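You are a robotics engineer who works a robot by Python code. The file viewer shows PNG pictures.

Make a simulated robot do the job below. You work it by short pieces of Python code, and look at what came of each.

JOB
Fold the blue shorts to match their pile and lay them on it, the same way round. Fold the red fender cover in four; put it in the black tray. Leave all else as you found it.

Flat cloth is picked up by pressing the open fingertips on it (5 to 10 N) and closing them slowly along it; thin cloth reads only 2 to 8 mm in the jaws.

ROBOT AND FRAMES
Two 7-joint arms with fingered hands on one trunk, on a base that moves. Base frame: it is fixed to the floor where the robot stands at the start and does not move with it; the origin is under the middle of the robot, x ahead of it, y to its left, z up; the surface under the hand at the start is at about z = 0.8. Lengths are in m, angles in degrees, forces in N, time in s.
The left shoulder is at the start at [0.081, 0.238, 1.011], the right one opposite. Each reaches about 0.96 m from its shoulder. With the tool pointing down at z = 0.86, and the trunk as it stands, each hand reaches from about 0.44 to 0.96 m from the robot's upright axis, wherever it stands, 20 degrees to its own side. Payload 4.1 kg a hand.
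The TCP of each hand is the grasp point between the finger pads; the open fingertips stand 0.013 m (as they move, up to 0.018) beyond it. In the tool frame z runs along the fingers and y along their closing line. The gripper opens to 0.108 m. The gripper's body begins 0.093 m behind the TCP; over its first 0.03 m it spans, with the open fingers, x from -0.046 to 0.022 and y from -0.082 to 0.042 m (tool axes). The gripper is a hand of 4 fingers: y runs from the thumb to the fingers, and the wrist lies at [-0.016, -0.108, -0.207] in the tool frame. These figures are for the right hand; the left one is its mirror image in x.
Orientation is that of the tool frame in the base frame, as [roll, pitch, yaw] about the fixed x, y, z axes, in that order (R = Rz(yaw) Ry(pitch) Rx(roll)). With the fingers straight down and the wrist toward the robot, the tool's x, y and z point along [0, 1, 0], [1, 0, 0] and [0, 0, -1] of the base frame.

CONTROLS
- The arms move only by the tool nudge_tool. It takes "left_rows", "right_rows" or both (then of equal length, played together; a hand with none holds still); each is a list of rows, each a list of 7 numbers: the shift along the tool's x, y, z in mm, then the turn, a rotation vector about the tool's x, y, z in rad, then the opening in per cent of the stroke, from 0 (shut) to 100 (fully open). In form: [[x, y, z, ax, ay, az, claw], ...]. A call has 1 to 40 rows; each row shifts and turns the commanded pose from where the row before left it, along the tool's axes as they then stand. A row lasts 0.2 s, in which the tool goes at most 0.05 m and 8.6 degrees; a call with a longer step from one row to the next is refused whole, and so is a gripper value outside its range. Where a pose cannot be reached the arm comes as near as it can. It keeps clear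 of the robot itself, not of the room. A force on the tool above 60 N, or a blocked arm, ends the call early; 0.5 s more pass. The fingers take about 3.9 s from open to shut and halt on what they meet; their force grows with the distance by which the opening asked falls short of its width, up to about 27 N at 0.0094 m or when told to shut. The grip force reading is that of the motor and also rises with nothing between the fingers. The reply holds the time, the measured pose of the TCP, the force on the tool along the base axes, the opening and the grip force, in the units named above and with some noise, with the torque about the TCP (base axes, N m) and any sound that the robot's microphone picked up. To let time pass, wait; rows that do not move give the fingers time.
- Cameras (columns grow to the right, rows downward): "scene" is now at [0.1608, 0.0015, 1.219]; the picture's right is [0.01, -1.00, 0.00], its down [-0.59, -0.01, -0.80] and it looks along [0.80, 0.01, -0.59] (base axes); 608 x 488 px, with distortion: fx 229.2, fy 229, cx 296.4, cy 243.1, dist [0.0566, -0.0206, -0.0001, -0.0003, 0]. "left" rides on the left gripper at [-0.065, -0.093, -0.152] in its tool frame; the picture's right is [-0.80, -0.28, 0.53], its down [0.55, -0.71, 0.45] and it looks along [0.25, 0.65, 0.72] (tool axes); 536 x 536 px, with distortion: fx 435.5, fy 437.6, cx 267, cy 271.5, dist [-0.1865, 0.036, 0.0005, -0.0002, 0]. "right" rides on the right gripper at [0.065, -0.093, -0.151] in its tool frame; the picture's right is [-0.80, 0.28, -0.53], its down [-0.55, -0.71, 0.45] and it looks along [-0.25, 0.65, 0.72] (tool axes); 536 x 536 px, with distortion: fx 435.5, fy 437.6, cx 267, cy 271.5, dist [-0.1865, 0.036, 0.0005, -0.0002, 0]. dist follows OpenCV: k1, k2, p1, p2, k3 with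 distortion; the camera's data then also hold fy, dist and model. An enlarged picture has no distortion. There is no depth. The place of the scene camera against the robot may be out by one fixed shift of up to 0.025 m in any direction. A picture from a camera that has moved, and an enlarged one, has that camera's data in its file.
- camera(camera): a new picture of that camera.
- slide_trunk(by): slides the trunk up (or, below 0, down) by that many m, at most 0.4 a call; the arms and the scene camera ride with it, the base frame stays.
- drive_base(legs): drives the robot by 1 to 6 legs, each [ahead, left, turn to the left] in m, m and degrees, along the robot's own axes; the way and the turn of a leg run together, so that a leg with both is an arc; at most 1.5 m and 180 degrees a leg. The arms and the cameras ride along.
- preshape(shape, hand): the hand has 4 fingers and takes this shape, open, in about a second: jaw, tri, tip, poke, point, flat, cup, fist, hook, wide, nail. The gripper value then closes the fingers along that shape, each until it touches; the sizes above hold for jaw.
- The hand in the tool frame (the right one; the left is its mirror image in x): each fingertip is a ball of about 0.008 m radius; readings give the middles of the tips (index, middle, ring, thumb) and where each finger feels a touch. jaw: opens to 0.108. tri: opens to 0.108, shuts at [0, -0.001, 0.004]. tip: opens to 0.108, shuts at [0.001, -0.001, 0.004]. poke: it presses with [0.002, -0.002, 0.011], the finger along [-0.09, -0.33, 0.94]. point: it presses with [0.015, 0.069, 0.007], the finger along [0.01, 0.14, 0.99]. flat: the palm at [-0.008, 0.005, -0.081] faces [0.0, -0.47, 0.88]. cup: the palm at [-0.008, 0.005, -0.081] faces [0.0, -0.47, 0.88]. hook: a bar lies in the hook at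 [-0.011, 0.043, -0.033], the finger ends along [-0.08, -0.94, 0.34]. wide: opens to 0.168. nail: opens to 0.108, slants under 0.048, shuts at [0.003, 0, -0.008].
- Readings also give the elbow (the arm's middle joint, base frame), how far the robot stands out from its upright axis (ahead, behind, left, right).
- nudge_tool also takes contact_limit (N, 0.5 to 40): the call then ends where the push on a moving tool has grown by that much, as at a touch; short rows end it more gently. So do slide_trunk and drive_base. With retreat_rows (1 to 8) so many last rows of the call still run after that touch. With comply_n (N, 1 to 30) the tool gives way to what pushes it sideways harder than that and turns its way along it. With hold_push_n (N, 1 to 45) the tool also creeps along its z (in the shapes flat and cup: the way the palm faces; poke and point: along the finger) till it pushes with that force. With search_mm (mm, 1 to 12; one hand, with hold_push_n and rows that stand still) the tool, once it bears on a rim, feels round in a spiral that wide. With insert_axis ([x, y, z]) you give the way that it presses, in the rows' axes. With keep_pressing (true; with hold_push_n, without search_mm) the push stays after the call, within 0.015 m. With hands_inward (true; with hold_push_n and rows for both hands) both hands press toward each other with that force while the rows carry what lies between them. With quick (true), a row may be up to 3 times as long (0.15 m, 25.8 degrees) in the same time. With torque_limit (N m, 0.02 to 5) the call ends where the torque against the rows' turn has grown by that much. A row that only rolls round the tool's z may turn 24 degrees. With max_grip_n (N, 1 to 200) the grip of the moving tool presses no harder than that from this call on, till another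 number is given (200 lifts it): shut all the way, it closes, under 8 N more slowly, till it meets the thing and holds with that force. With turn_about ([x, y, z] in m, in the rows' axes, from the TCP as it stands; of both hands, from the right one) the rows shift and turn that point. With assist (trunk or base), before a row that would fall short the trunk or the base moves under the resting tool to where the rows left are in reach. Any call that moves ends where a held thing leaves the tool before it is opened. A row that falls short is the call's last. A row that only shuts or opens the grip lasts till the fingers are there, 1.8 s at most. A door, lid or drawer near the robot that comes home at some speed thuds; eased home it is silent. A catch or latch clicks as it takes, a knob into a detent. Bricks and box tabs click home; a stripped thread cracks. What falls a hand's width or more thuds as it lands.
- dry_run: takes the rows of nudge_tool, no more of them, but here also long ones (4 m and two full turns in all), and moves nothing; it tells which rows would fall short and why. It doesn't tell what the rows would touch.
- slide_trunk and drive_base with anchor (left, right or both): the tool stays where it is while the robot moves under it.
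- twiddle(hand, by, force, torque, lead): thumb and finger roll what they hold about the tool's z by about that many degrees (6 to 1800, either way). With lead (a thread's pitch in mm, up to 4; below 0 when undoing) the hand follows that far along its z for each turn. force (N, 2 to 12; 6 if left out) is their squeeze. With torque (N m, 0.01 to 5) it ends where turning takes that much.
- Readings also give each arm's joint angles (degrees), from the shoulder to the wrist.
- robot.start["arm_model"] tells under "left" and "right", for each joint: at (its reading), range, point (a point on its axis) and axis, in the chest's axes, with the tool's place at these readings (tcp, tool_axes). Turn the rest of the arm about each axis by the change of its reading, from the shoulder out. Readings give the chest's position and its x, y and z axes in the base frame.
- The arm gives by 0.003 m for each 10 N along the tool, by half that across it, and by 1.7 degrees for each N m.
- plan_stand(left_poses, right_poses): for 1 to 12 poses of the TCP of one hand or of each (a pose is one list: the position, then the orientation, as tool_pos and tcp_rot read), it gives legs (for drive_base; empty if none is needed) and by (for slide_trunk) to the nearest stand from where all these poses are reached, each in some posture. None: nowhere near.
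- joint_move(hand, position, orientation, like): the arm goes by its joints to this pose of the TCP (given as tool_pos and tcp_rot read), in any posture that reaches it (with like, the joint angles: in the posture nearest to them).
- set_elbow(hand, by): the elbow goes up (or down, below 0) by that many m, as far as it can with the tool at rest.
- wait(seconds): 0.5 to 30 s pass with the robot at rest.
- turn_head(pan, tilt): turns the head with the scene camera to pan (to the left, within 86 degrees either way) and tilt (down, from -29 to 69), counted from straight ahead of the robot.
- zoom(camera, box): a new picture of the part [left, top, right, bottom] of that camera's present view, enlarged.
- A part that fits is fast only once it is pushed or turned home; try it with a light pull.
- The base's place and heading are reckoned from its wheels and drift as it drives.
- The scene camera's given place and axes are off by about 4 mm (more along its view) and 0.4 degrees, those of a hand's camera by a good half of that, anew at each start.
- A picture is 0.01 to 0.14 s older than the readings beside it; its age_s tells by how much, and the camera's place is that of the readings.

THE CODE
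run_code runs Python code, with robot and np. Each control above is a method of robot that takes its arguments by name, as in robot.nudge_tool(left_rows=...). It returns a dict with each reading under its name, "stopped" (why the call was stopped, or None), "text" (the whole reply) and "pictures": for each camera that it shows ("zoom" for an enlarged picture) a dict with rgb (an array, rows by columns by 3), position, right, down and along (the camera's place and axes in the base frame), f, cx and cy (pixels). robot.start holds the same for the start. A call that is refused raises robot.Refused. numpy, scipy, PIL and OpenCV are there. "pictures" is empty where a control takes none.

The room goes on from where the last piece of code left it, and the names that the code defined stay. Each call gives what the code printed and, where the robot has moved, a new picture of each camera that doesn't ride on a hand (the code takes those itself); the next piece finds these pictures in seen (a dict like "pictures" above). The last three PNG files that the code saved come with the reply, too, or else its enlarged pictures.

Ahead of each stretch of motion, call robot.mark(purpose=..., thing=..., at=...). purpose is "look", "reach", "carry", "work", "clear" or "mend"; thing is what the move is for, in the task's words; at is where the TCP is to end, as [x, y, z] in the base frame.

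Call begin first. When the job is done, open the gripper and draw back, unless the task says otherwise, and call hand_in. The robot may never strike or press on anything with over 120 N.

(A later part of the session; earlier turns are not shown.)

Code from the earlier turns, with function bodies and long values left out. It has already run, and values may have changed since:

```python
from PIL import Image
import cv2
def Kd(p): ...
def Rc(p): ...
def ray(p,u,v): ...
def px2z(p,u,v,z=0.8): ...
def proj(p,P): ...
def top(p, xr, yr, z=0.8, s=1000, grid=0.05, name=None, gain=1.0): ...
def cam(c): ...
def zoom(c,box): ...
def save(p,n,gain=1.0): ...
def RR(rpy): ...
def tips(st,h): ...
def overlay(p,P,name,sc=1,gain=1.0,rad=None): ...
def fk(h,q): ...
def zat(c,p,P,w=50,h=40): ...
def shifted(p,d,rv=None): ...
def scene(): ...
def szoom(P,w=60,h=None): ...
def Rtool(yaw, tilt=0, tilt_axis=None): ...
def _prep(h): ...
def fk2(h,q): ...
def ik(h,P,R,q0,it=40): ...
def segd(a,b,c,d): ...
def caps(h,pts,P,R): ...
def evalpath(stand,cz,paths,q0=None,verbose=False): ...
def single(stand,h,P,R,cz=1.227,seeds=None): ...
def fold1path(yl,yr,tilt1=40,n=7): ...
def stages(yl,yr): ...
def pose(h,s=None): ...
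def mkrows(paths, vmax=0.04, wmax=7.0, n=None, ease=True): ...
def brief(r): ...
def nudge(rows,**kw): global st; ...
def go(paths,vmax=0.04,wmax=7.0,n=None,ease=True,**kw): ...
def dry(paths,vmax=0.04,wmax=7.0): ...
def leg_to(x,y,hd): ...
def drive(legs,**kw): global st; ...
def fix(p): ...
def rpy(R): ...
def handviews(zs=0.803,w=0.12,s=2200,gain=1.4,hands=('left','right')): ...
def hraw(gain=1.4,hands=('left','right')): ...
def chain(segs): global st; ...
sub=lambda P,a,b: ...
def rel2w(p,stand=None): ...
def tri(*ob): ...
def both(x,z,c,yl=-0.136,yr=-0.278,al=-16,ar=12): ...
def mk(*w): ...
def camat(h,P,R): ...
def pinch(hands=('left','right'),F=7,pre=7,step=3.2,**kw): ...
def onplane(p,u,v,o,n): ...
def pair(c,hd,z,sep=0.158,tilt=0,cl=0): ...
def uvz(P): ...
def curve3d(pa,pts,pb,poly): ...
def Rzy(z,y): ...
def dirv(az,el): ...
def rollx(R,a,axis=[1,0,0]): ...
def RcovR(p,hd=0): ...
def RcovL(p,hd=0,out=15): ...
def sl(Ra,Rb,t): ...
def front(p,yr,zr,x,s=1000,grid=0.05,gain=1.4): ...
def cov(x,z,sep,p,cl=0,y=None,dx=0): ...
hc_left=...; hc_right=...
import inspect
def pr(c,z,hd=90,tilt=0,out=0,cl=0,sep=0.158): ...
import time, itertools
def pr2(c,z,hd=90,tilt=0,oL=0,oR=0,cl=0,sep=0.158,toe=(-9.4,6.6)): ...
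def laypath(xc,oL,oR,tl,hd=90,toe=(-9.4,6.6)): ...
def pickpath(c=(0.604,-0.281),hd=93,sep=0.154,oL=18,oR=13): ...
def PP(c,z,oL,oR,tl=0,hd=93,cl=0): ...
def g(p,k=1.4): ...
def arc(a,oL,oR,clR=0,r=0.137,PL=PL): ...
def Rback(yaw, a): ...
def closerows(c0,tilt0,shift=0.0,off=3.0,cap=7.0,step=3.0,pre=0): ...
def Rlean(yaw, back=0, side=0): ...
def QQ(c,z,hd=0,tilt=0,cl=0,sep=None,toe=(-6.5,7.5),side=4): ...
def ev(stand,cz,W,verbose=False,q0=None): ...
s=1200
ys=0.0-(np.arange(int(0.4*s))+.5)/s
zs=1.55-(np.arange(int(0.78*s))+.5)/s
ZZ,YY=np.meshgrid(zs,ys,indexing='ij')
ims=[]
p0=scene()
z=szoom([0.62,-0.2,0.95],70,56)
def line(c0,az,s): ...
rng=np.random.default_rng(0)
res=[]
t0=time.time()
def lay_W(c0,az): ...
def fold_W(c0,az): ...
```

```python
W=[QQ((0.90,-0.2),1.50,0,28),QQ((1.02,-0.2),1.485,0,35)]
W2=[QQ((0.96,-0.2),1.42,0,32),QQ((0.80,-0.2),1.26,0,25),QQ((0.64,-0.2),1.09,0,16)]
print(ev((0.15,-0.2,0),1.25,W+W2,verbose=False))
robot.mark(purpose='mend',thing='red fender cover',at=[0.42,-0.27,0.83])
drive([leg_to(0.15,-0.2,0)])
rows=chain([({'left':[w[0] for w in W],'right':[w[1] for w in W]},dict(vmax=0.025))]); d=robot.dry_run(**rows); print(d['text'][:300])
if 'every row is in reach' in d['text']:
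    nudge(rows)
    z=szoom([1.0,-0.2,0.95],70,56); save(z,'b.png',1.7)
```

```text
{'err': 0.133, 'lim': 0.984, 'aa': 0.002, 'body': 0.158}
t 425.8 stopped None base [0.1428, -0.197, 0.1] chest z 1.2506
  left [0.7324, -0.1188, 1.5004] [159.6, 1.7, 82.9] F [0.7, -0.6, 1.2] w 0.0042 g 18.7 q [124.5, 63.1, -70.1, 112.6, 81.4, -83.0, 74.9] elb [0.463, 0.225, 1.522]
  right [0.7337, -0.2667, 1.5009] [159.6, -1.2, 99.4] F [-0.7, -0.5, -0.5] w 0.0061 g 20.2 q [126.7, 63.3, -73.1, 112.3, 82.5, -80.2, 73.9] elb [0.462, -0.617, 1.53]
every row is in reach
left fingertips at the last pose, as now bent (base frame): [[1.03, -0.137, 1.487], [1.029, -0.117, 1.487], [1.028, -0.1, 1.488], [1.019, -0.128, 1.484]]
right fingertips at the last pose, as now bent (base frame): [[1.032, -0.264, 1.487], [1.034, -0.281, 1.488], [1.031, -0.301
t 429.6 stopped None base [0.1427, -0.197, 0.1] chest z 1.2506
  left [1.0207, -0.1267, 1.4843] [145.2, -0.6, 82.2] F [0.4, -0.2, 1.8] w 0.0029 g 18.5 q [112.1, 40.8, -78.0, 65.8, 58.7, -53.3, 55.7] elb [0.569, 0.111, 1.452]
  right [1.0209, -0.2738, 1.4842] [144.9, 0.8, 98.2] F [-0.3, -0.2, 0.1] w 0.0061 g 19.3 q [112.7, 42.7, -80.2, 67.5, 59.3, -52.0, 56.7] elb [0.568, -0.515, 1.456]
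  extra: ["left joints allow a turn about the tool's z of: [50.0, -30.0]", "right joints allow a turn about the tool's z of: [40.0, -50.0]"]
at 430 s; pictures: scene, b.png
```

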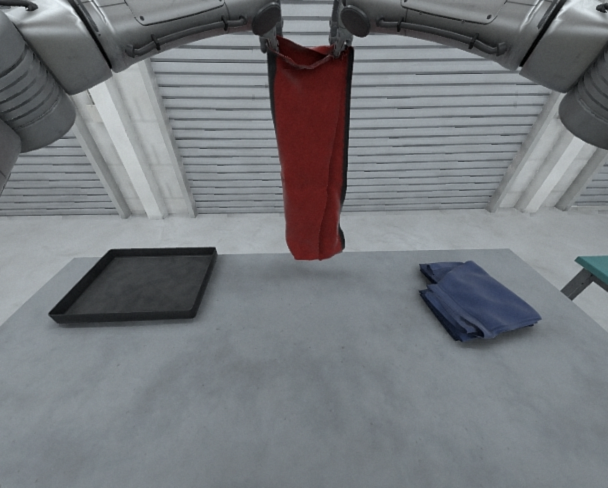

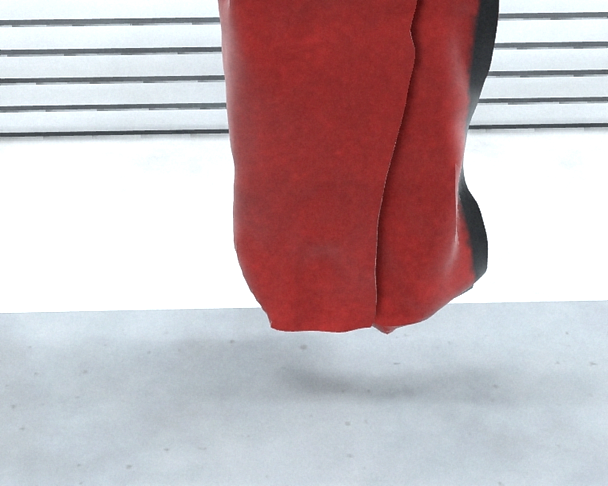

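```python
W2=[QQ((1.005,-0.2),1.445,0,33),QQ((0.94,-0.2),1.385,0,29),QQ((0.81,-0.2),1.255,0,21),QQ((0.69,-0.2),1.13,0,12)]
rows=mkrows({'left':[w[0] for w in W2],'right':[w[1] for w in W2]},vmax=0.022); d=robot.dry_run(**rows); print(d['text'][:300])
if 'every row is in reach' in d['text']:
    nudge(rows); hraw()
```

```text
every row is in reach
left fingertips at the last pose, as now bent (base frame): [[0.702, -0.138, 1.127], [0.701, -0.118, 1.126], [0.699, -0.102, 1.128], [0.691, -0.13, 1.127]]
right fingertips at the last pose, as now bent (base frame): [[0.702, -0.266, 1.128], [0.704, -0.284, 1.128], [0.701, -0.3
t 438.9 stopped None base [0.1427, -0.197, 0.1] chest z 1.2504
  left [0.6921, -0.1282, 1.1279] [167.2, 2.6, 83.1] F [0.6, 0.6, 0.9] w 0.0026 g 18.3 q [90.1, 58.5, -86.4, 144.0, 38.8, -83.4, 107.0] elb [0.544, 0.254, 1.341]
  right [0.6898, -0.2761, 1.1295] [167.9, -2.1, 98.6] F [-0.6, -0.3, 0.3] w 0.0058 g 20.2 q [65.8, 49.8, -57.4, 144.0, 37.8, -100.5, 87.6] elb [0.554, -0.644, 1.199]
  extra: ["left joints allow a turn about the tool's z of: [70.0, -70.0]", "right joints allow a turn about the tool's z of: [70.0, -270.0]"]
at 439 s; pictures: scene, h.png
```

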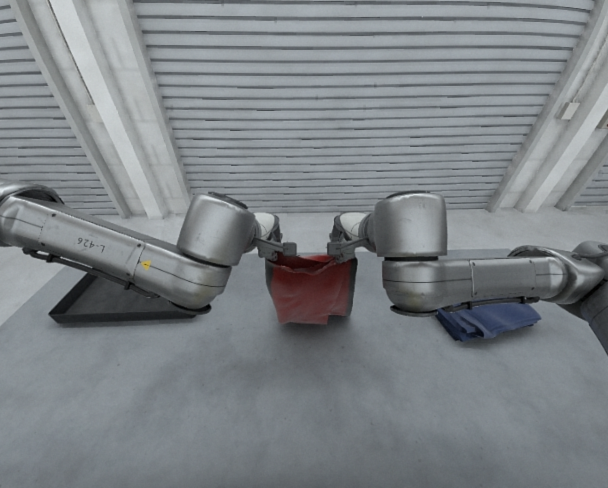

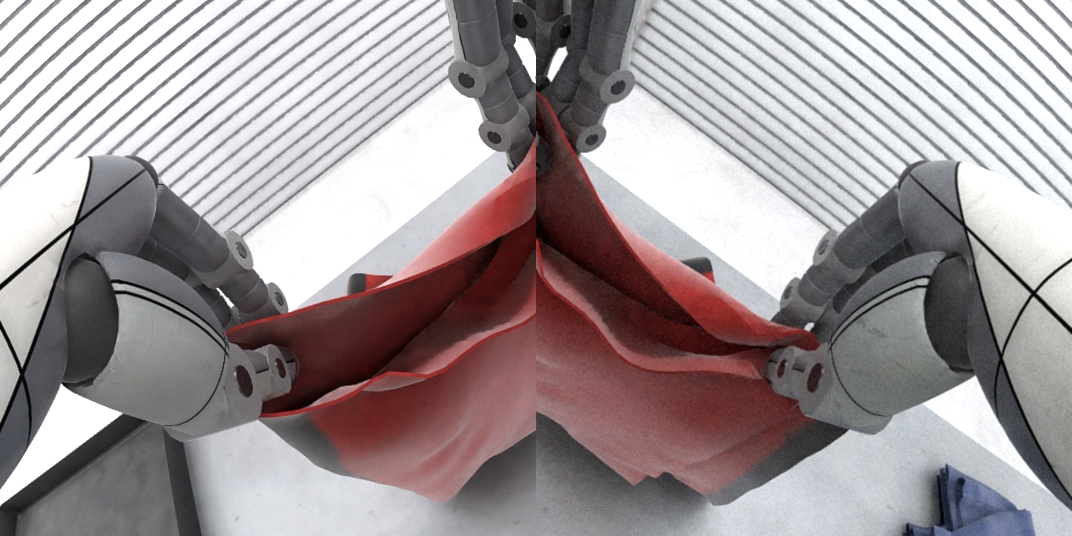

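```python
W2=[QQ((0.56,-0.2),0.985,0,12),QQ((0.47,-0.2),0.885,0,14),QQ((0.425,-0.2),0.83,0,16)]
print(ev((-0.085,-0.2,0),1.25,[QQ((0.69,-0.2),1.13,0,12)]+W2))
drive([leg_to(-0.085,-0.2,0)],anchor='both')
rows=mkrows({'left':[w[0] for w in W2],'right':[w[1] for w in W2]},vmax=0.022); d=robot.dry_run(**rows); print(d['text'][:300])
if 'every row is in reach' in d['text']:
    nudge(rows); hraw()
```

```text
{'err': 0.0, 'lim': 0.728, 'aa': 0.002, 'body': 0.166}
t 445.1 stopped None base [-0.077, -0.206, 0.5] chest z 1.2511
  left [0.696, -0.1256, 1.1281] [167.2, 2.5, 83.2] F [0.0, -0.4, 0.6] w 0.0026 g 18.7 q [90.1, 49.0, -86.5, 101.0, 46.3, -58.5, 83.0] elb [0.354, 0.2, 1.325]
  right [0.6949, -0.2731, 1.1294] [167.5, -2.0, 98.6] F [-1.0, 0.7, 0.2] w 0.0058 g 19.8 q [71.6, 41.4, -57.7, 99.9, 39.5, -74.7, 64.6] elb [0.364, -0.59, 1.211]
every row is in reach
left fingertips at the last pose, as now bent (base frame): [[0.436, -0.137, 0.83], [0.435, -0.116, 0.829], [0.433, -0.1, 0.83], [0.425, -0.128, 0.829]]
right fingertips at the last pose, as now bent (base frame): [[0.437, -0.263, 0.829], [0.44, -0.281, 0.829], [0.436, -0.3, 0.
t 450.9 stopped None base [-0.077, -0.206, 0.5] chest z 1.2515
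  left [0.4254, -0.1266, 0.8298] [163.6, 2.2, 82.7] F [0.4, 0.2, 1.2] w 0.0026 g 17.8 q [53.0, 43.7, -104.6, 123.8, -13.3, -81.5, 113.2] elb [0.287, 0.239, 1.091]
  right [0.4261, -0.273, 0.8296] [163.8, -1.8, 98.1] F [-0.1, -0.2, 1.4] w 0.0058 g 20.2 q [31.6, 40.4, -80.5, 122.9, -17.1, -78.9, 89.5] elb [0.203, -0.647, 0.997]
  extra: ["left joints allow a turn about the tool's z of: [290.0, -50.0]", "right joints allow a turn about the tool's z of: [40.0, -250.0]"]
at 451 s; pictures: scene, h.png
```

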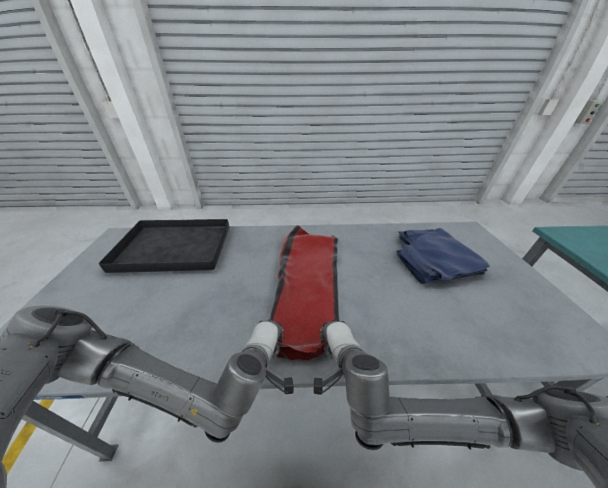

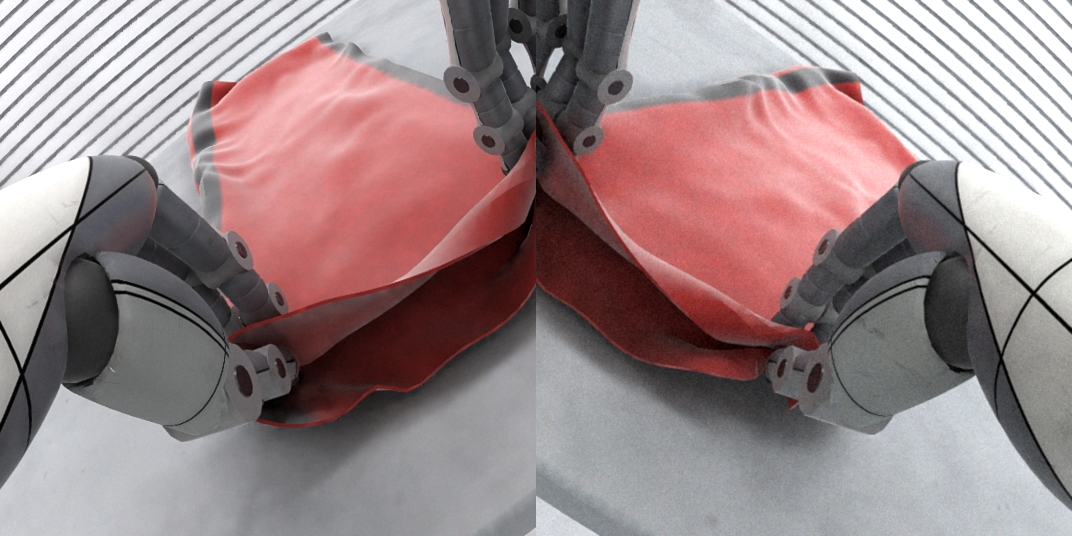

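```python
z=szoom([0.85,-0.2,0.82],55,44); Image.fromarray(g(z,1.5)).resize((1216,976),Image.BICUBIC).save('a.png')
z=szoom([0.68,-0.2,0.82],100,80); top(z,(0.34,1.1),(-0.42,0.0),z=0.815,s=1400,grid=0.05,name='b.png',gain=1.4)
```

```text
at 451 s; pictures: a.png, b.png
```

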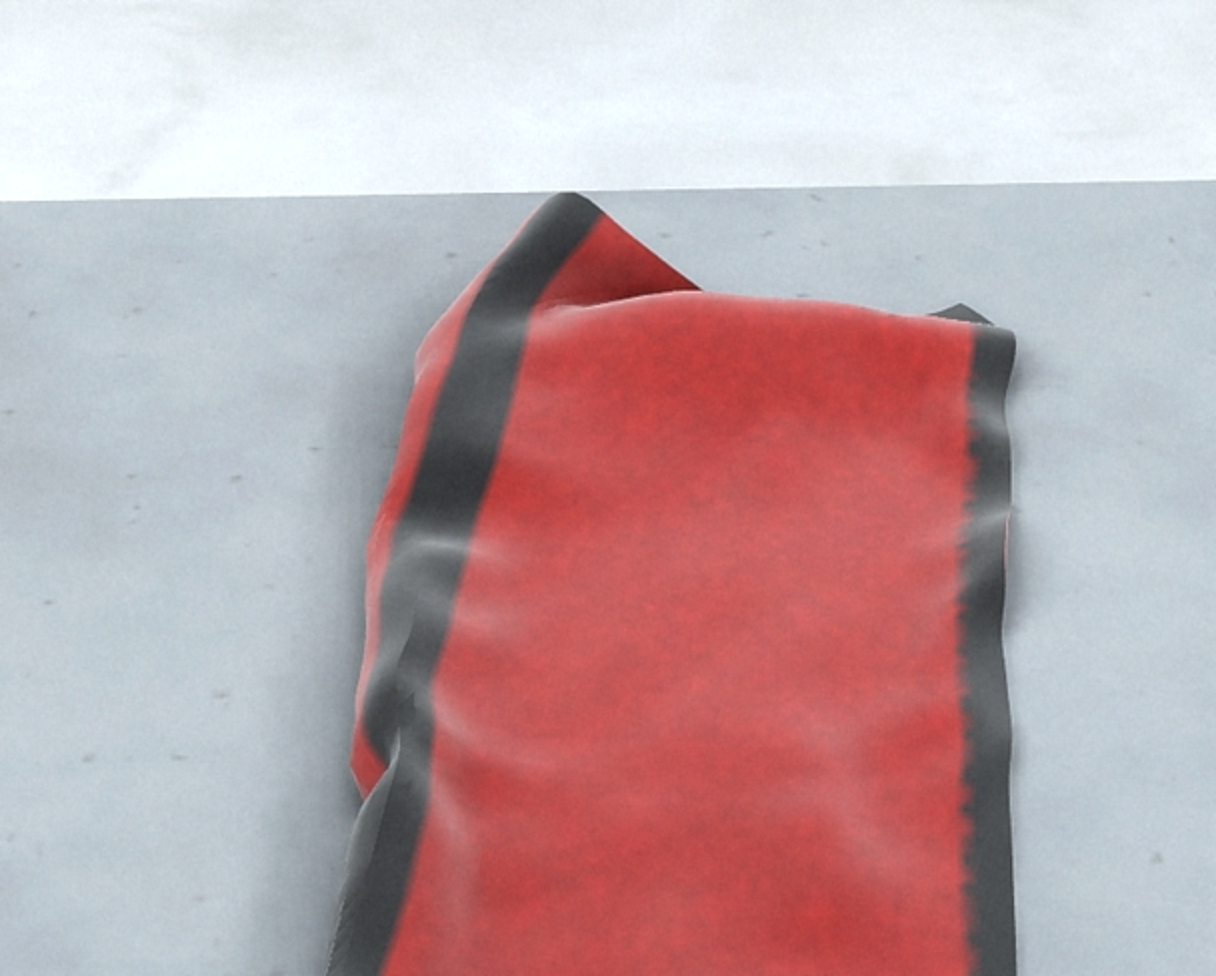

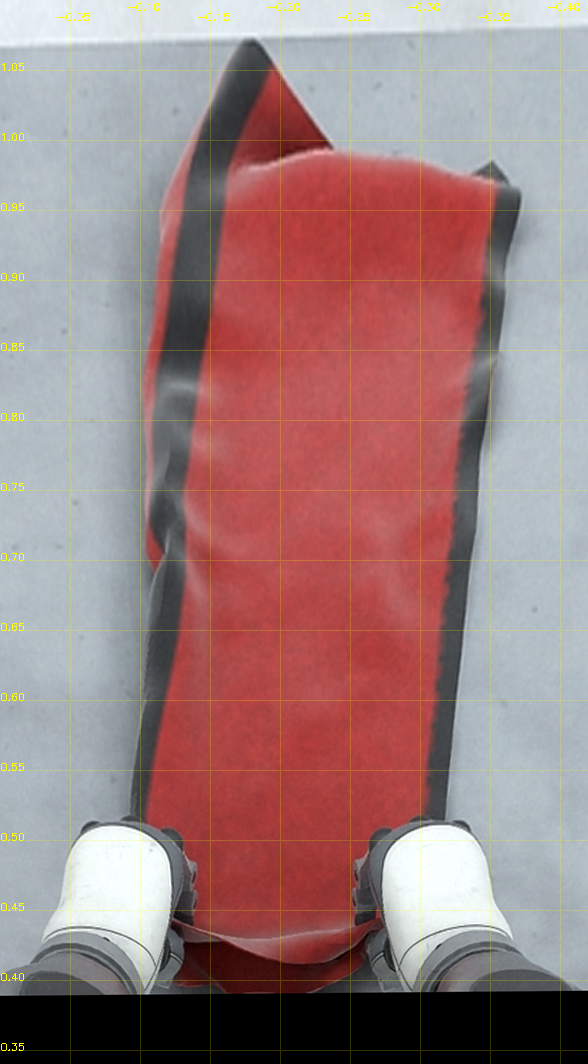

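```python
def two(W): return {'left':[w[0] for w in W],'right':[w[1] for w in W]}
segs=[(two([QQ((0.42,-0.2),0.823,0,11,cl=10),QQ((0.408,-0.2),0.823,0,4,cl=36)]),dict(n=9,ease=False)),
      (two([QQ((0.385,-0.2),0.822,0,2,cl=36),QQ((0.362,-0.2),0.826,0,2,cl=36)]),dict(n=5,ease=False)),
      (two([QQ((0.37,-0.2),0.87,0,2,cl=38,sep=0.16),QQ((0.47,-0.2),0.96,0,0,cl=45,sep=0.30,toe=(-10,10),side=0),QQ((0.60,-0.2),0.98,0,0,cl=45,sep=0.46,toe=(-15,15),side=0)]),dict())]
rows=chain(segs); d=robot.dry_run(**rows); print(len(rows['left_rows']),d['text'][:400])
if 'every row is in reach' in d['text']:
    robot.mark(purpose='clear',thing='red fender cover',at=[0.6,-0.43,0.98])
    nudge(rows)
    z=szoom([0.6,-0.2,0.82],130,104); top(z,(0.33,1.1),(-0.42,0.0),z=0.81,s=1400,grid=0.05,name='b.png',gain=1.4)
    z=szoom([0.43,-0.2,0.81],60,48); save(z,'a.png',1.5); hraw()
```

```text
26 every row is in reach
left fingertips at the last pose, as now bent (base frame): [[0.609, 0.018, 0.977], [0.61, 0.038, 0.978], [0.611, 0.055, 0.981], [0.599, 0.028, 0.98]]
right fingertips at the last pose, as now bent (base frame): [[0.609, -0.419, 0.977], [0.614, -0.436, 0.977], [0.613, -0.455, 0.981], [0.594, -0.429, 0.98]]
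t 456.6 stopped None base [-0.077, -0.206, 0.5] chest z 1.2509
  left [0.6, 0.0299, 0.981] [-179.9, -0.1, 75.0] F [-0.3, 0.8, 0.5] w 0.0474 g 0.1 q [78.0, 67.2, -94.2, 113.1, 47.1, -45.0, 69.5] elb [0.275, 0.312, 1.292]
  right [0.6001, -0.4297, 0.9815] [179.6, 0.1, 105.1] F [-0.5, 0.4, 0.6] w 0.0483 g 0.1 q [52.0, 60.5, -57.2, 113.6, 46.5, -64.4, 52.7] elb [0.259, -0.72, 1.169]
  extra: ["left joints allow a turn about the tool's z of: [30.0, -130.0]", "right joints allow a turn about the tool's z of: [120.0, -210.0]"]
at 457 s; pictures: scene, b.png, a.png, h.png
```

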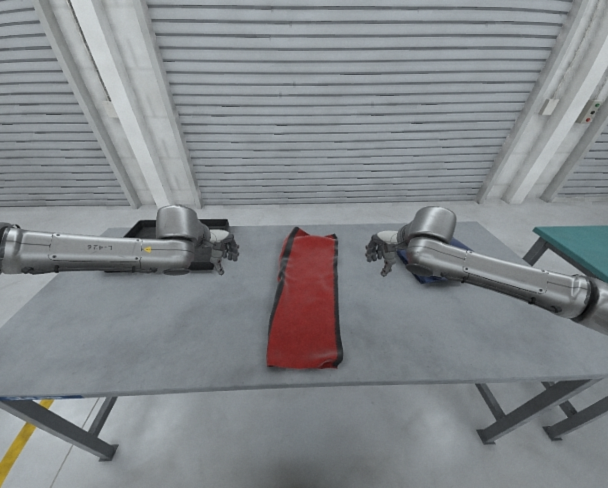

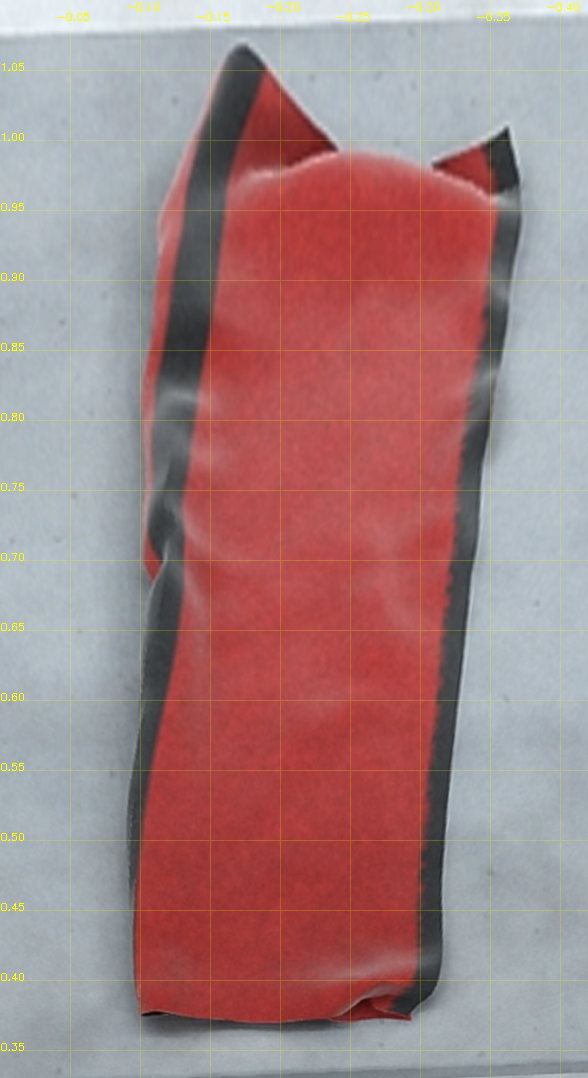

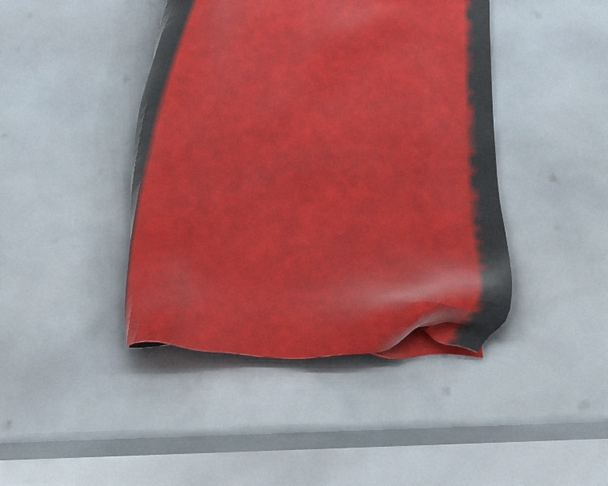

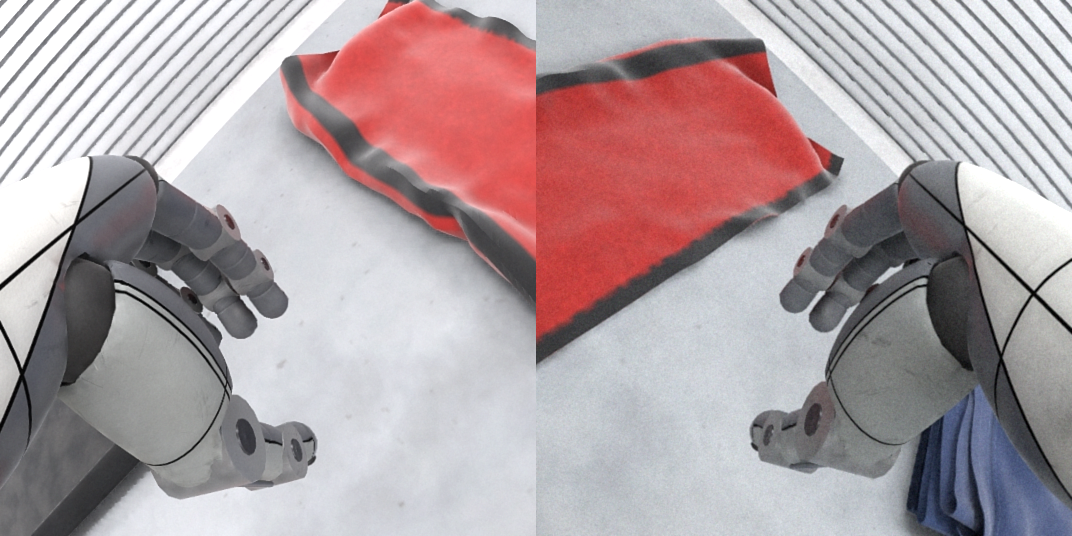

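```python
robot.mark(purpose='reach',thing='red fender cover',at=[0.98,-0.33,0.83])
drive([leg_to(0.16,-0.22,0)])
st=robot.slide_trunk(by=-0.09); brief(st)
hraw()
zs1=szoom([0.95,-0.24,0.83],55,44); Image.fromarray(g(zs1,1.5)).resize((1216,976),Image.BICUBIC).save('a.png')
```

```text
t 459.1 stopped None base [0.1564, -0.2164, 0.1] chest z 1.2509
  left [0.8375, 0.0131, 0.9803] [-179.9, -0.1, 74.8] F [0.6, -0.5, 0.1] w 0.0474 g 0.0 q [77.9, 67.1, -94.2, 113.2, 46.9, -45.1, 69.6] elb [0.513, 0.297, 1.291]
  right [0.8355, -0.4462, 0.9806] [179.7, 0.1, 104.8] F [-0.7, -0.9, 0.9] w 0.0483 g 0.0 q [52.0, 60.5, -57.2, 113.6, 46.3, -64.4, 52.8] elb [0.493, -0.735, 1.169]
t 460.8 stopped None base [0.1564, -0.2164, 0.1] chest z 1.1622
  left [0.837, 0.0132, 0.8916] [-180.0, -0.2, 74.8] F [-0.9, 0.6, -0.2] w 0.0474 g 0.1 q [77.8, 67.1, -94.2, 113.1, 46.8, -45.1, 69.6] elb [0.513, 0.297, 1.202]
  right [0.8345, -0.446, 0.8918] [179.6, 0.1, 104.8] F [-1.6, -0.5, -0.1] w 0.0483 g 0.0 q [51.9, 60.4, -57.2, 113.6, 46.2, -64.4, 52.8] elb [0.492, -0.735, 1.079]
at 461 s; pictures: scene, h.png, a.png
```

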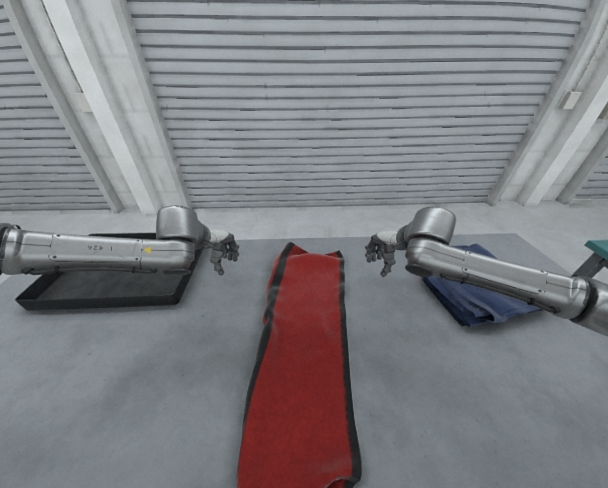

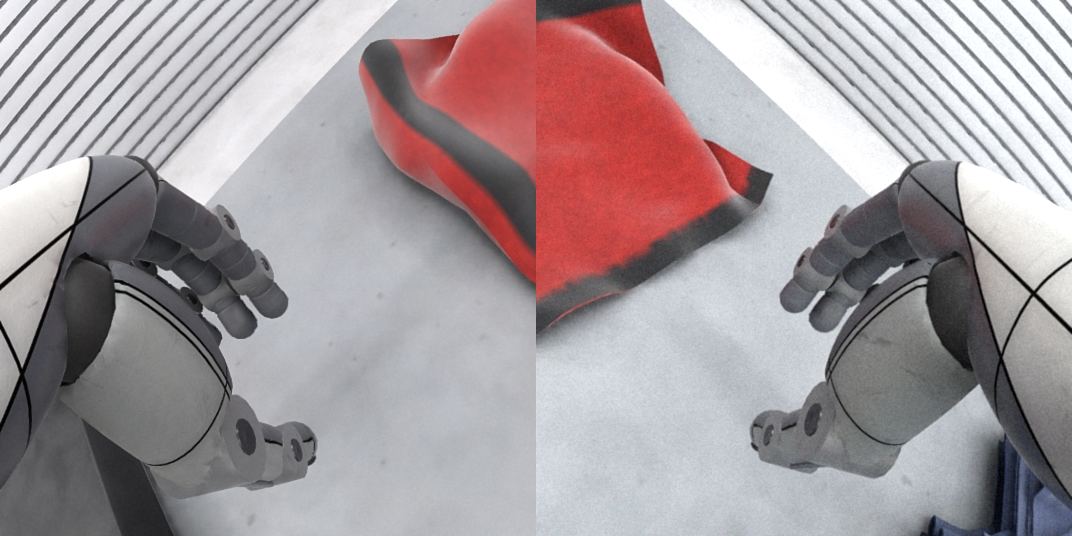

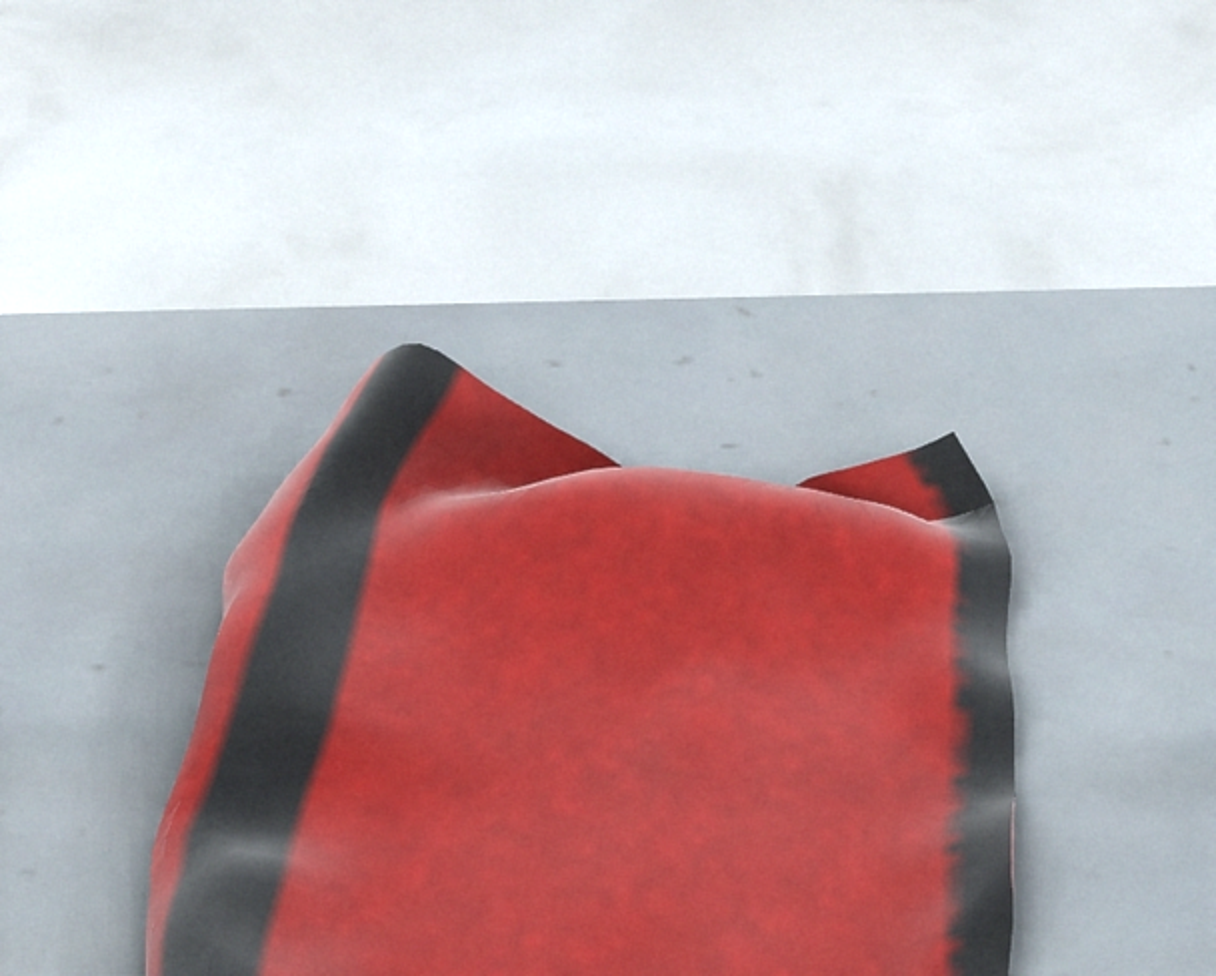

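```python
print('S_L stripe right edge',tri((zs1,460/2,372/2),(hc_left,393,40),(hc_right,644-536,2)))
print('S_L stripe left edge',tri((zs1,385/2,352/2),(hc_left,361,57)))
print('S_L stripe top',tri((zs1,415/2,344/2),(hc_left,376,40)))
print('A',tri((zs1,955/2,432/2),(hc_right,773-536,174)))
print('A inner',tri((zs1,908/2,452/2),(hc_right,752-536,166)))
print('edge L',tri((zs1,620/2,465/2),(hc_right,664-536,85)))
print('edge R',tri((zs1,800/2,485/2),(hc_right,704-536,140)))
print('band kink',tri((zs1,995/2,503/2),(hc_right,759-536,205)))
print('sliver',tri((zs1,1014/2,802/2),(hc_right,622-536,294)))
print('tuck L',tri((zs1,225/2,575/2),(hc_left,398,168)))
zl=zoom('left',[330,0,536,206]); zr=zoom('right',[0,0,340,340])
Image.fromarray(np.hstack([g(zl,1.3),g(zr,1.3)])).save('b.png')
```

```text
S_L stripe right edge (array([ 0.9897, -0.1923,  0.8516]), [6.4, 3.1, 5.1])
S_L stripe left edge (array([ 0.988 , -0.1636,  0.8597]), [1.4, 1.3])
S_L stripe top (array([ 0.9774, -0.1742,  0.8699]), [0.2, 0.2])
A (array([ 0.9971, -0.3606,  0.8175]), [1.6, 1.4])
A inner (array([ 0.9923, -0.3442,  0.8121]), [1.2, 1.0])
edge L (array([ 0.9894, -0.244 ,  0.8087]), [1.3, 1.1])
edge R (array([ 0.975 , -0.3051,  0.8113]), [0.6, 0.5])
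band kink (array([ 0.9717, -0.3718,  0.8069]), [1.5, 1.3])
sliver (array([ 0.8448, -0.3593,  0.7958]), [0.6, 0.6])
tuck L (array([ 0.9175, -0.1141,  0.8245]), [3.0, 2.9])
at 461 s; pictures: b.png
```

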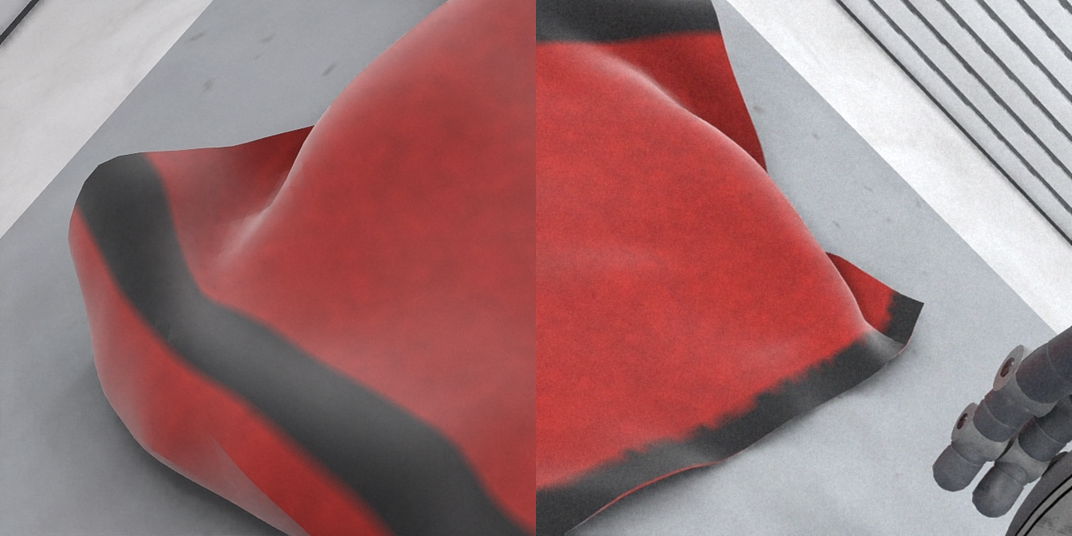

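```python
P={'left':[(np.array([0.92,-0.09,0.93]),Rtool(-13),46),(np.array([0.973,-0.174,0.90]),Rtool(-12),46)],
   'right':[(np.array([0.93,-0.39,0.895]),Rtool(8),37),(np.array([0.982,-0.345,0.852]),Rtool(4),37)]}
rows=mkrows(P,vmax=0.03); d=robot.dry_run(**rows); print(d['text'][:500])
if 'every row is in reach' in d['text']:
    nudge(rows); hraw()
    print(tips(st,'left').round(3)); print(tips(st,'right').round(3))
    a=top(hc_left,(0.88,1.08),(-0.27,-0.07),z=0.858,s=2600,grid=0.02,gain=1.4); b=top(hc_right,(0.88,1.08),(-0.44,-0.24),z=0.812,s=2600,grid=0.02,gain=1.4)
    for im,h,y1 in((a,'left',-0.07),(b,'right',-0.24)):
        for q in tips(st,h): cv2.circle(im,(int((y1-q[1])*2600),int((1.08-q[0])*2600)),20,(0,255,0),1)
    Image.fromarray(np.hstack([a[:518,:518],b[:518,:518]])).save('ht.png')
```

```text
every row is in reach
left fingertips at the last pose, as now bent (base frame): [[1.002, -0.189, 0.895], [1.007, -0.172, 0.894], [1.01, -0.154, 0.899], [0.943, -0.164, 0.896]]
right fingertips at the last pose, as now bent (base frame): [[1.014, -0.334, 0.847], [1.015, -0.353, 0.847], [1.016, -0.37, 0.85], [0.951, -0.351, 0.848]]
t 463.5 stopped None base [0.1564, -0.2164, 0.1] chest z 1.1618
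  left [0.9737, -0.174, 0.8993] [-179.9, 0.0, 78.1] F [-0.6, 0.4, 0.5] w 0.048 g 0.0 q [86.0, 33.1, -92.2, 76.1, 60.6, -49.4, 64.8] elb [0.626, 0.097, 1.176]
  right [0.9827, -0.3456, 0.851] [179.8, 0.3, 94.0] F [-1.3, 0.2, 0.7] w 0.0406 g 0.0 q [64.2, 32.9, -62.5, 74.1, 41.6, -63.3, 54.2] elb [0.595, -0.568, 1.052]
  extra: ["left joints allow a turn about the tool's z of: [60.0, -60.0]", "right joints allow a turn about the tool's z of: [40.0, -70.0]"]
[[ 1.003 -0.189  0.895]
 [ 1.007 -0.172  0.894]
 [ 1.012 -0.154  0.899]
 [ 0.943 -0.164  0.896]]
[[ 1.009 -0.336  0.847]
 [ 1.012 -0.354  0.847]
 [ 1.013 -0.37   0.851]
 [ 0.955 -0.35   0.848]]
at 463 s; pictures: scene, h.png, ht.png
```

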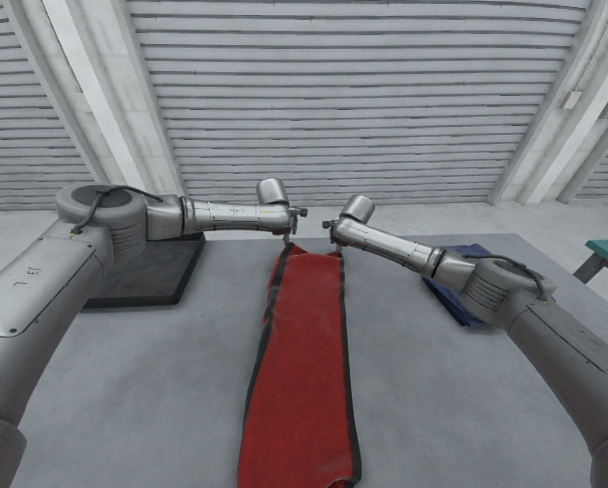

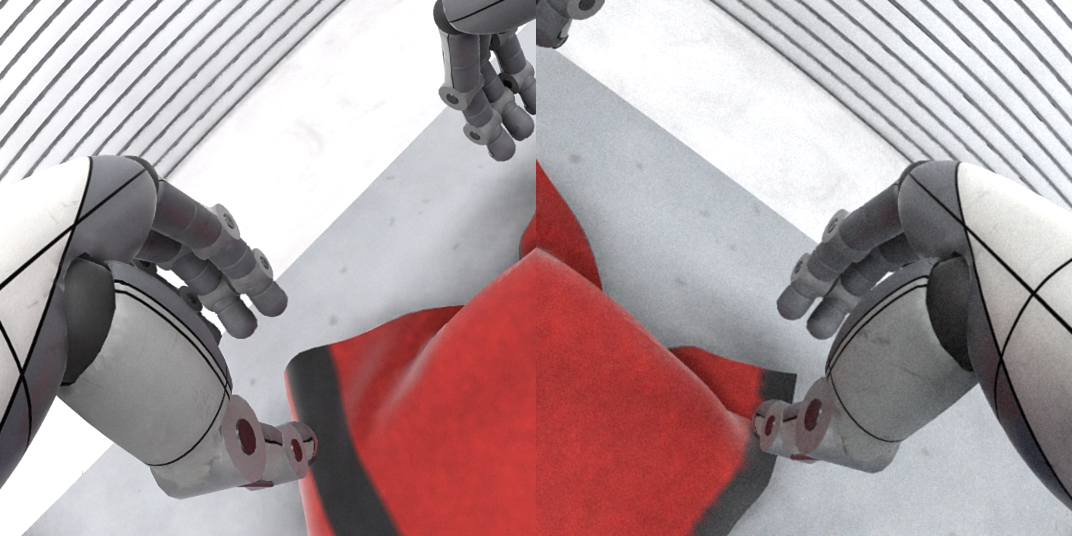

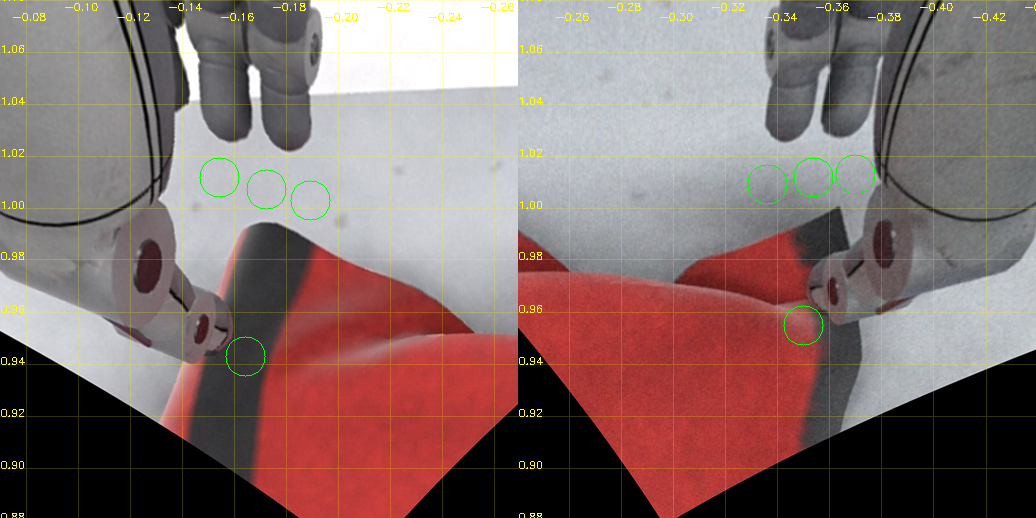

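```python
robot.mark(purpose='work',thing='red fender cover',at=[0.984,-0.346,0.814])
go({'left':[(np.array([0.979,-0.175,0.838]),Rtool(-12),46)],'right':[(np.array([0.985,-0.346,0.828]),Rtool(4),37)]},vmax=0.015)
go({'left':[(np.array([0.981,-0.175,0.838]),Rtool(-12),0)]},n=10,ease=False,max_grip_n=15)
nudge({'right_rows':closerows(37,0,0.0,off=0.8,cap=2,pre=7)},hold_push_n=6,max_grip_n=15)
hraw(); print(st['left_fingertips'],st['right_fingertips'])
```

```text
rows 6
t 465.1 stopped None base [0.1564, -0.2164, 0.1] chest z 1.1642
  left [0.9787, -0.1749, 0.8376] [-179.9, 0.0, 78.1] F [-1.0, -0.4, 0.0] w 0.048 g 0.0 q [81.3, 29.1, -94.3, 70.2, 56.7, -44.8, 65.9] elb [0.626, 0.083, 1.138]
  right [0.9847, -0.3454, 0.8284] [-179.7, -0.3, 94.0] F [-1.6, 0.2, 1.6] w 0.0406 g 0.0 q [62.9, 31.4, -62.9, 71.1, 41.2, -60.7, 53.5] elb [0.593, -0.562, 1.043]
  extra: ["left joints allow a turn about the tool's z of: [20.0, -50.0]", "right joints allow a turn about the tool's z of: [30.0, -60.0]"]
rows 10
t 468.2 stopped None base [0.1564, -0.2164, 0.1] chest z 1.1642
  left [0.981, -0.1757, 0.8376] [-179.9, 0.0, 78.1] F [-1.2, 0.5, 0.8] w 0.0112 g 14.9 q [81.3, 28.7, -94.2, 69.4, 57.1, -44.6, 65.3] elb [0.627, 0.08, 1.138]
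  right [0.9848, -0.3456, 0.828] [-179.7, -0.3, 94.0] F [-1.7, 0.4, 1.3] w 0.0406 g 0.0 q [62.9, 31.4, -62.9, 71.1, 41.1, -60.6, 53.5] elb [0.593, -0.562, 1.042]
  extra: ["left joints allow a turn about the tool's z of: [20.0, -50.0]"]
t 474.3 stopped None base [0.1564, -0.2164, 0.1] chest z 1.1642
  left [0.9802, -0.1757, 0.8379] [180.0, 0.0, 78.1] F [-0.9, 1.1, 0.5] w 0.0019 g 15.1 q [81.3, 28.7, -94.2, 69.5, 57.1, -44.7, 65.4] elb [0.627, 0.08, 1.138]
  right [0.9853, -0.3461, 0.8128] [178.2, -0.2, 94.0] F [-2.2, -1.0, 4.6] w 0.0019 g 15.0 q [61.0, 30.9, -63.2, 70.9, 37.3, -58.2, 55.2] elb [0.587, -0.563, 1.03]
  extra: ['left_mean force: [-1.07, 0.73, 0.78]', 'right_mean force: [-2.42, -1.19, 5.37]', "right joints allow a turn about the tool's z of: [40.0, -70.0]"]
[[-0.0092, 0.0094, 0.0053], [0.0103, 0.0089, 0.0042], [0.0274, 0.0028, 0.0002], [-0.0021, -0.0032, 0.0011]] [[0.0081, 0.0075, 0.0036], [-0.0087, 0.0071, 0.0034], [-0.0282, 0.0021, 0.0009], [0.0022, -0.0059, 0.0021]]
at 474 s; pictures: scene, h.png
```

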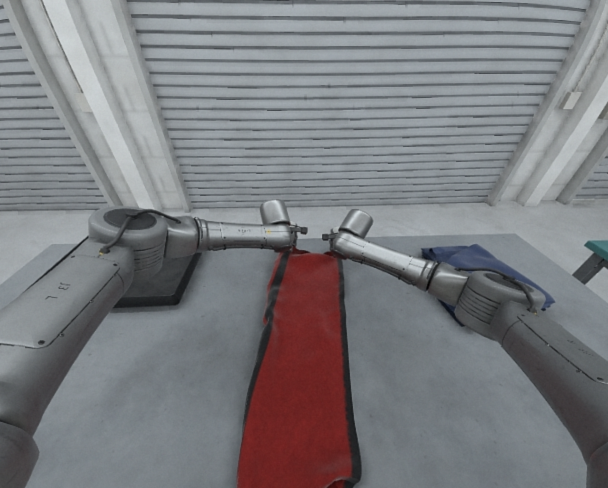

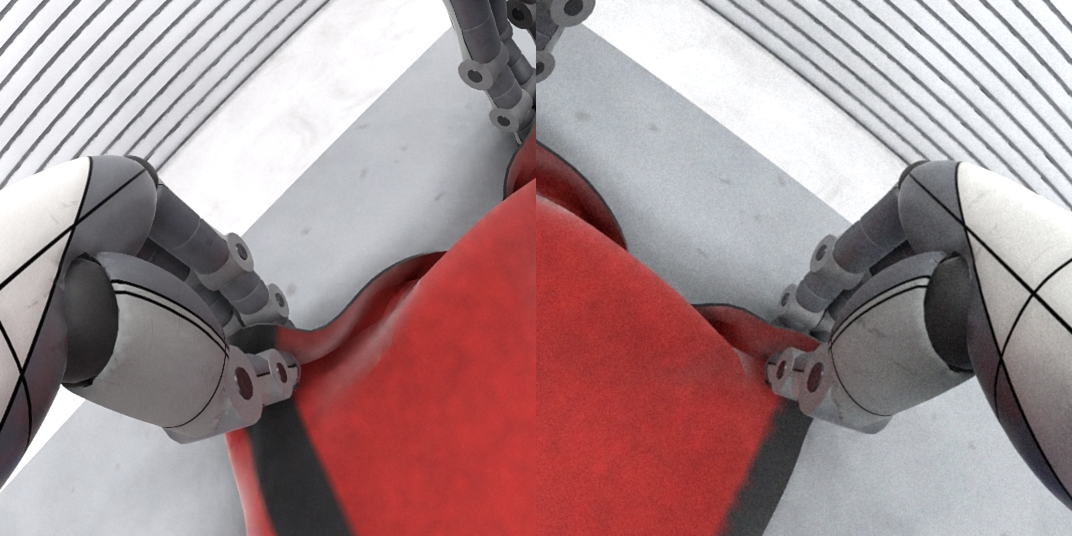

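```python
SEP=0.175
def Q2(c,z,hd=0,tilt=0,cl=0,sep=None): return pr2(c,z,hd,tilt,1.5,-1.5,cl=cl,sep=sep or SEP,toe=(-8,7))
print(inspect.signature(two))
W=[Q2((0.985,-0.262),0.89,-2,3),Q2((0.975,-0.262),1.03,-3,10)]
rows=mkrows(two(W),vmax=0.02); d=robot.dry_run(**rows); print(d['text'][:300])
if 'every row is in reach' in d['text']:
    robot.mark(purpose='work',thing='red fender cover',at=[0.48,-0.30,0.84])
    nudge(rows); hraw()
    z=szoom([0.8,-0.24,0.88],110,88); save(z,'a.png',1.5)
```

```text
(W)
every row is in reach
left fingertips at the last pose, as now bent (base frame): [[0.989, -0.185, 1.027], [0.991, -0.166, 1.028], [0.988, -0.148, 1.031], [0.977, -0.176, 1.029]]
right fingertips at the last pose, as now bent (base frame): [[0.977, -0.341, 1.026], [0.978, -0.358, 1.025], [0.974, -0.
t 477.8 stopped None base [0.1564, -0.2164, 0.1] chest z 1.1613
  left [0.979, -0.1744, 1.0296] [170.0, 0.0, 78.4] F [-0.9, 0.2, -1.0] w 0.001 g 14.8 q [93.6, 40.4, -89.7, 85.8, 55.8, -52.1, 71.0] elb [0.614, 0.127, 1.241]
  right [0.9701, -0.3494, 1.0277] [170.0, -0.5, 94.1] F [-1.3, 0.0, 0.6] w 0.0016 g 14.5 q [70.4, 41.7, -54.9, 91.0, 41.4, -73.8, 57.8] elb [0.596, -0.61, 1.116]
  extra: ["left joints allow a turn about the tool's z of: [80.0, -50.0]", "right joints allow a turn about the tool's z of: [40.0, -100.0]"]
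at 478 s; pictures: scene, h.png, a.png
```

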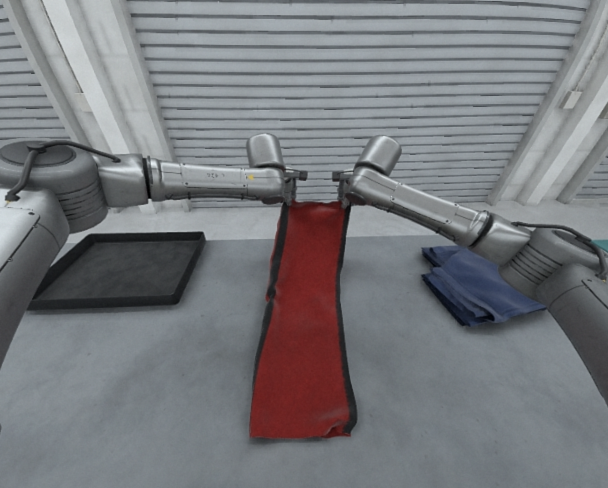

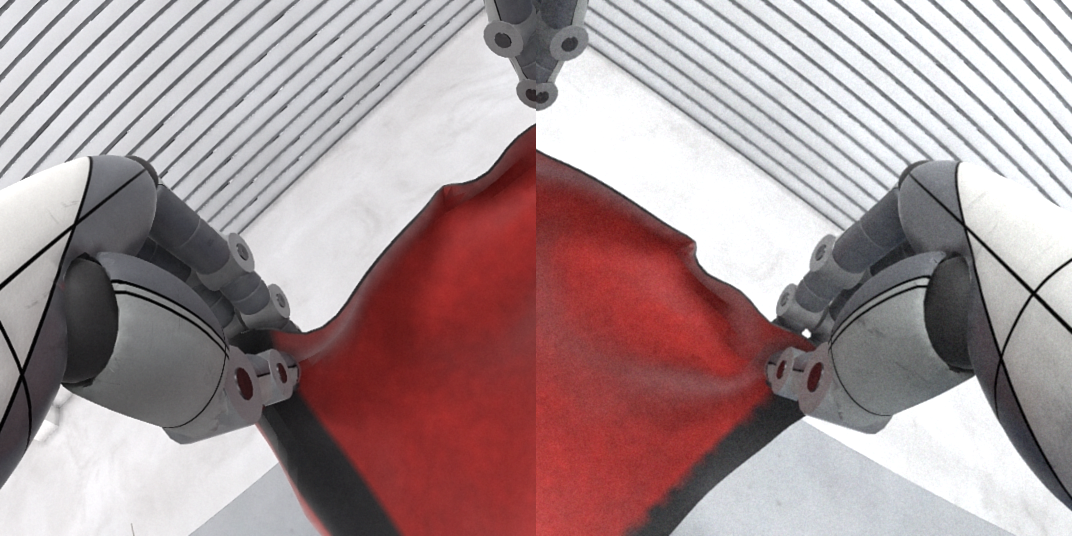

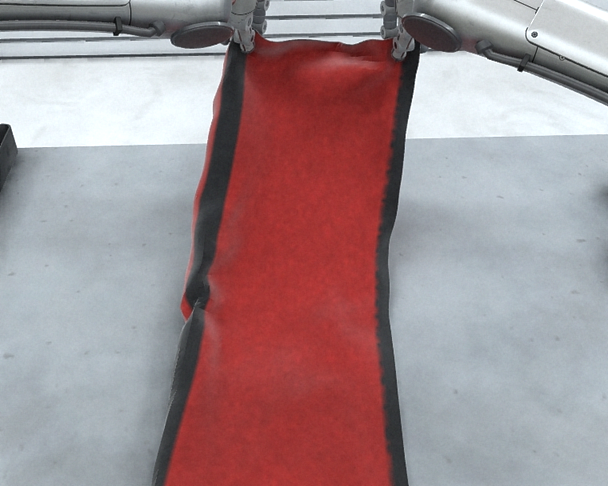

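```python
z=szoom([0.6,-0.22,0.81],150,120); top(z,(0.40,0.9),(-0.42,0.0),z=0.808,s=1800,grid=0.05,name='b.png',gain=1.4)
```

```text
at 478 s; pictures: b.png
```

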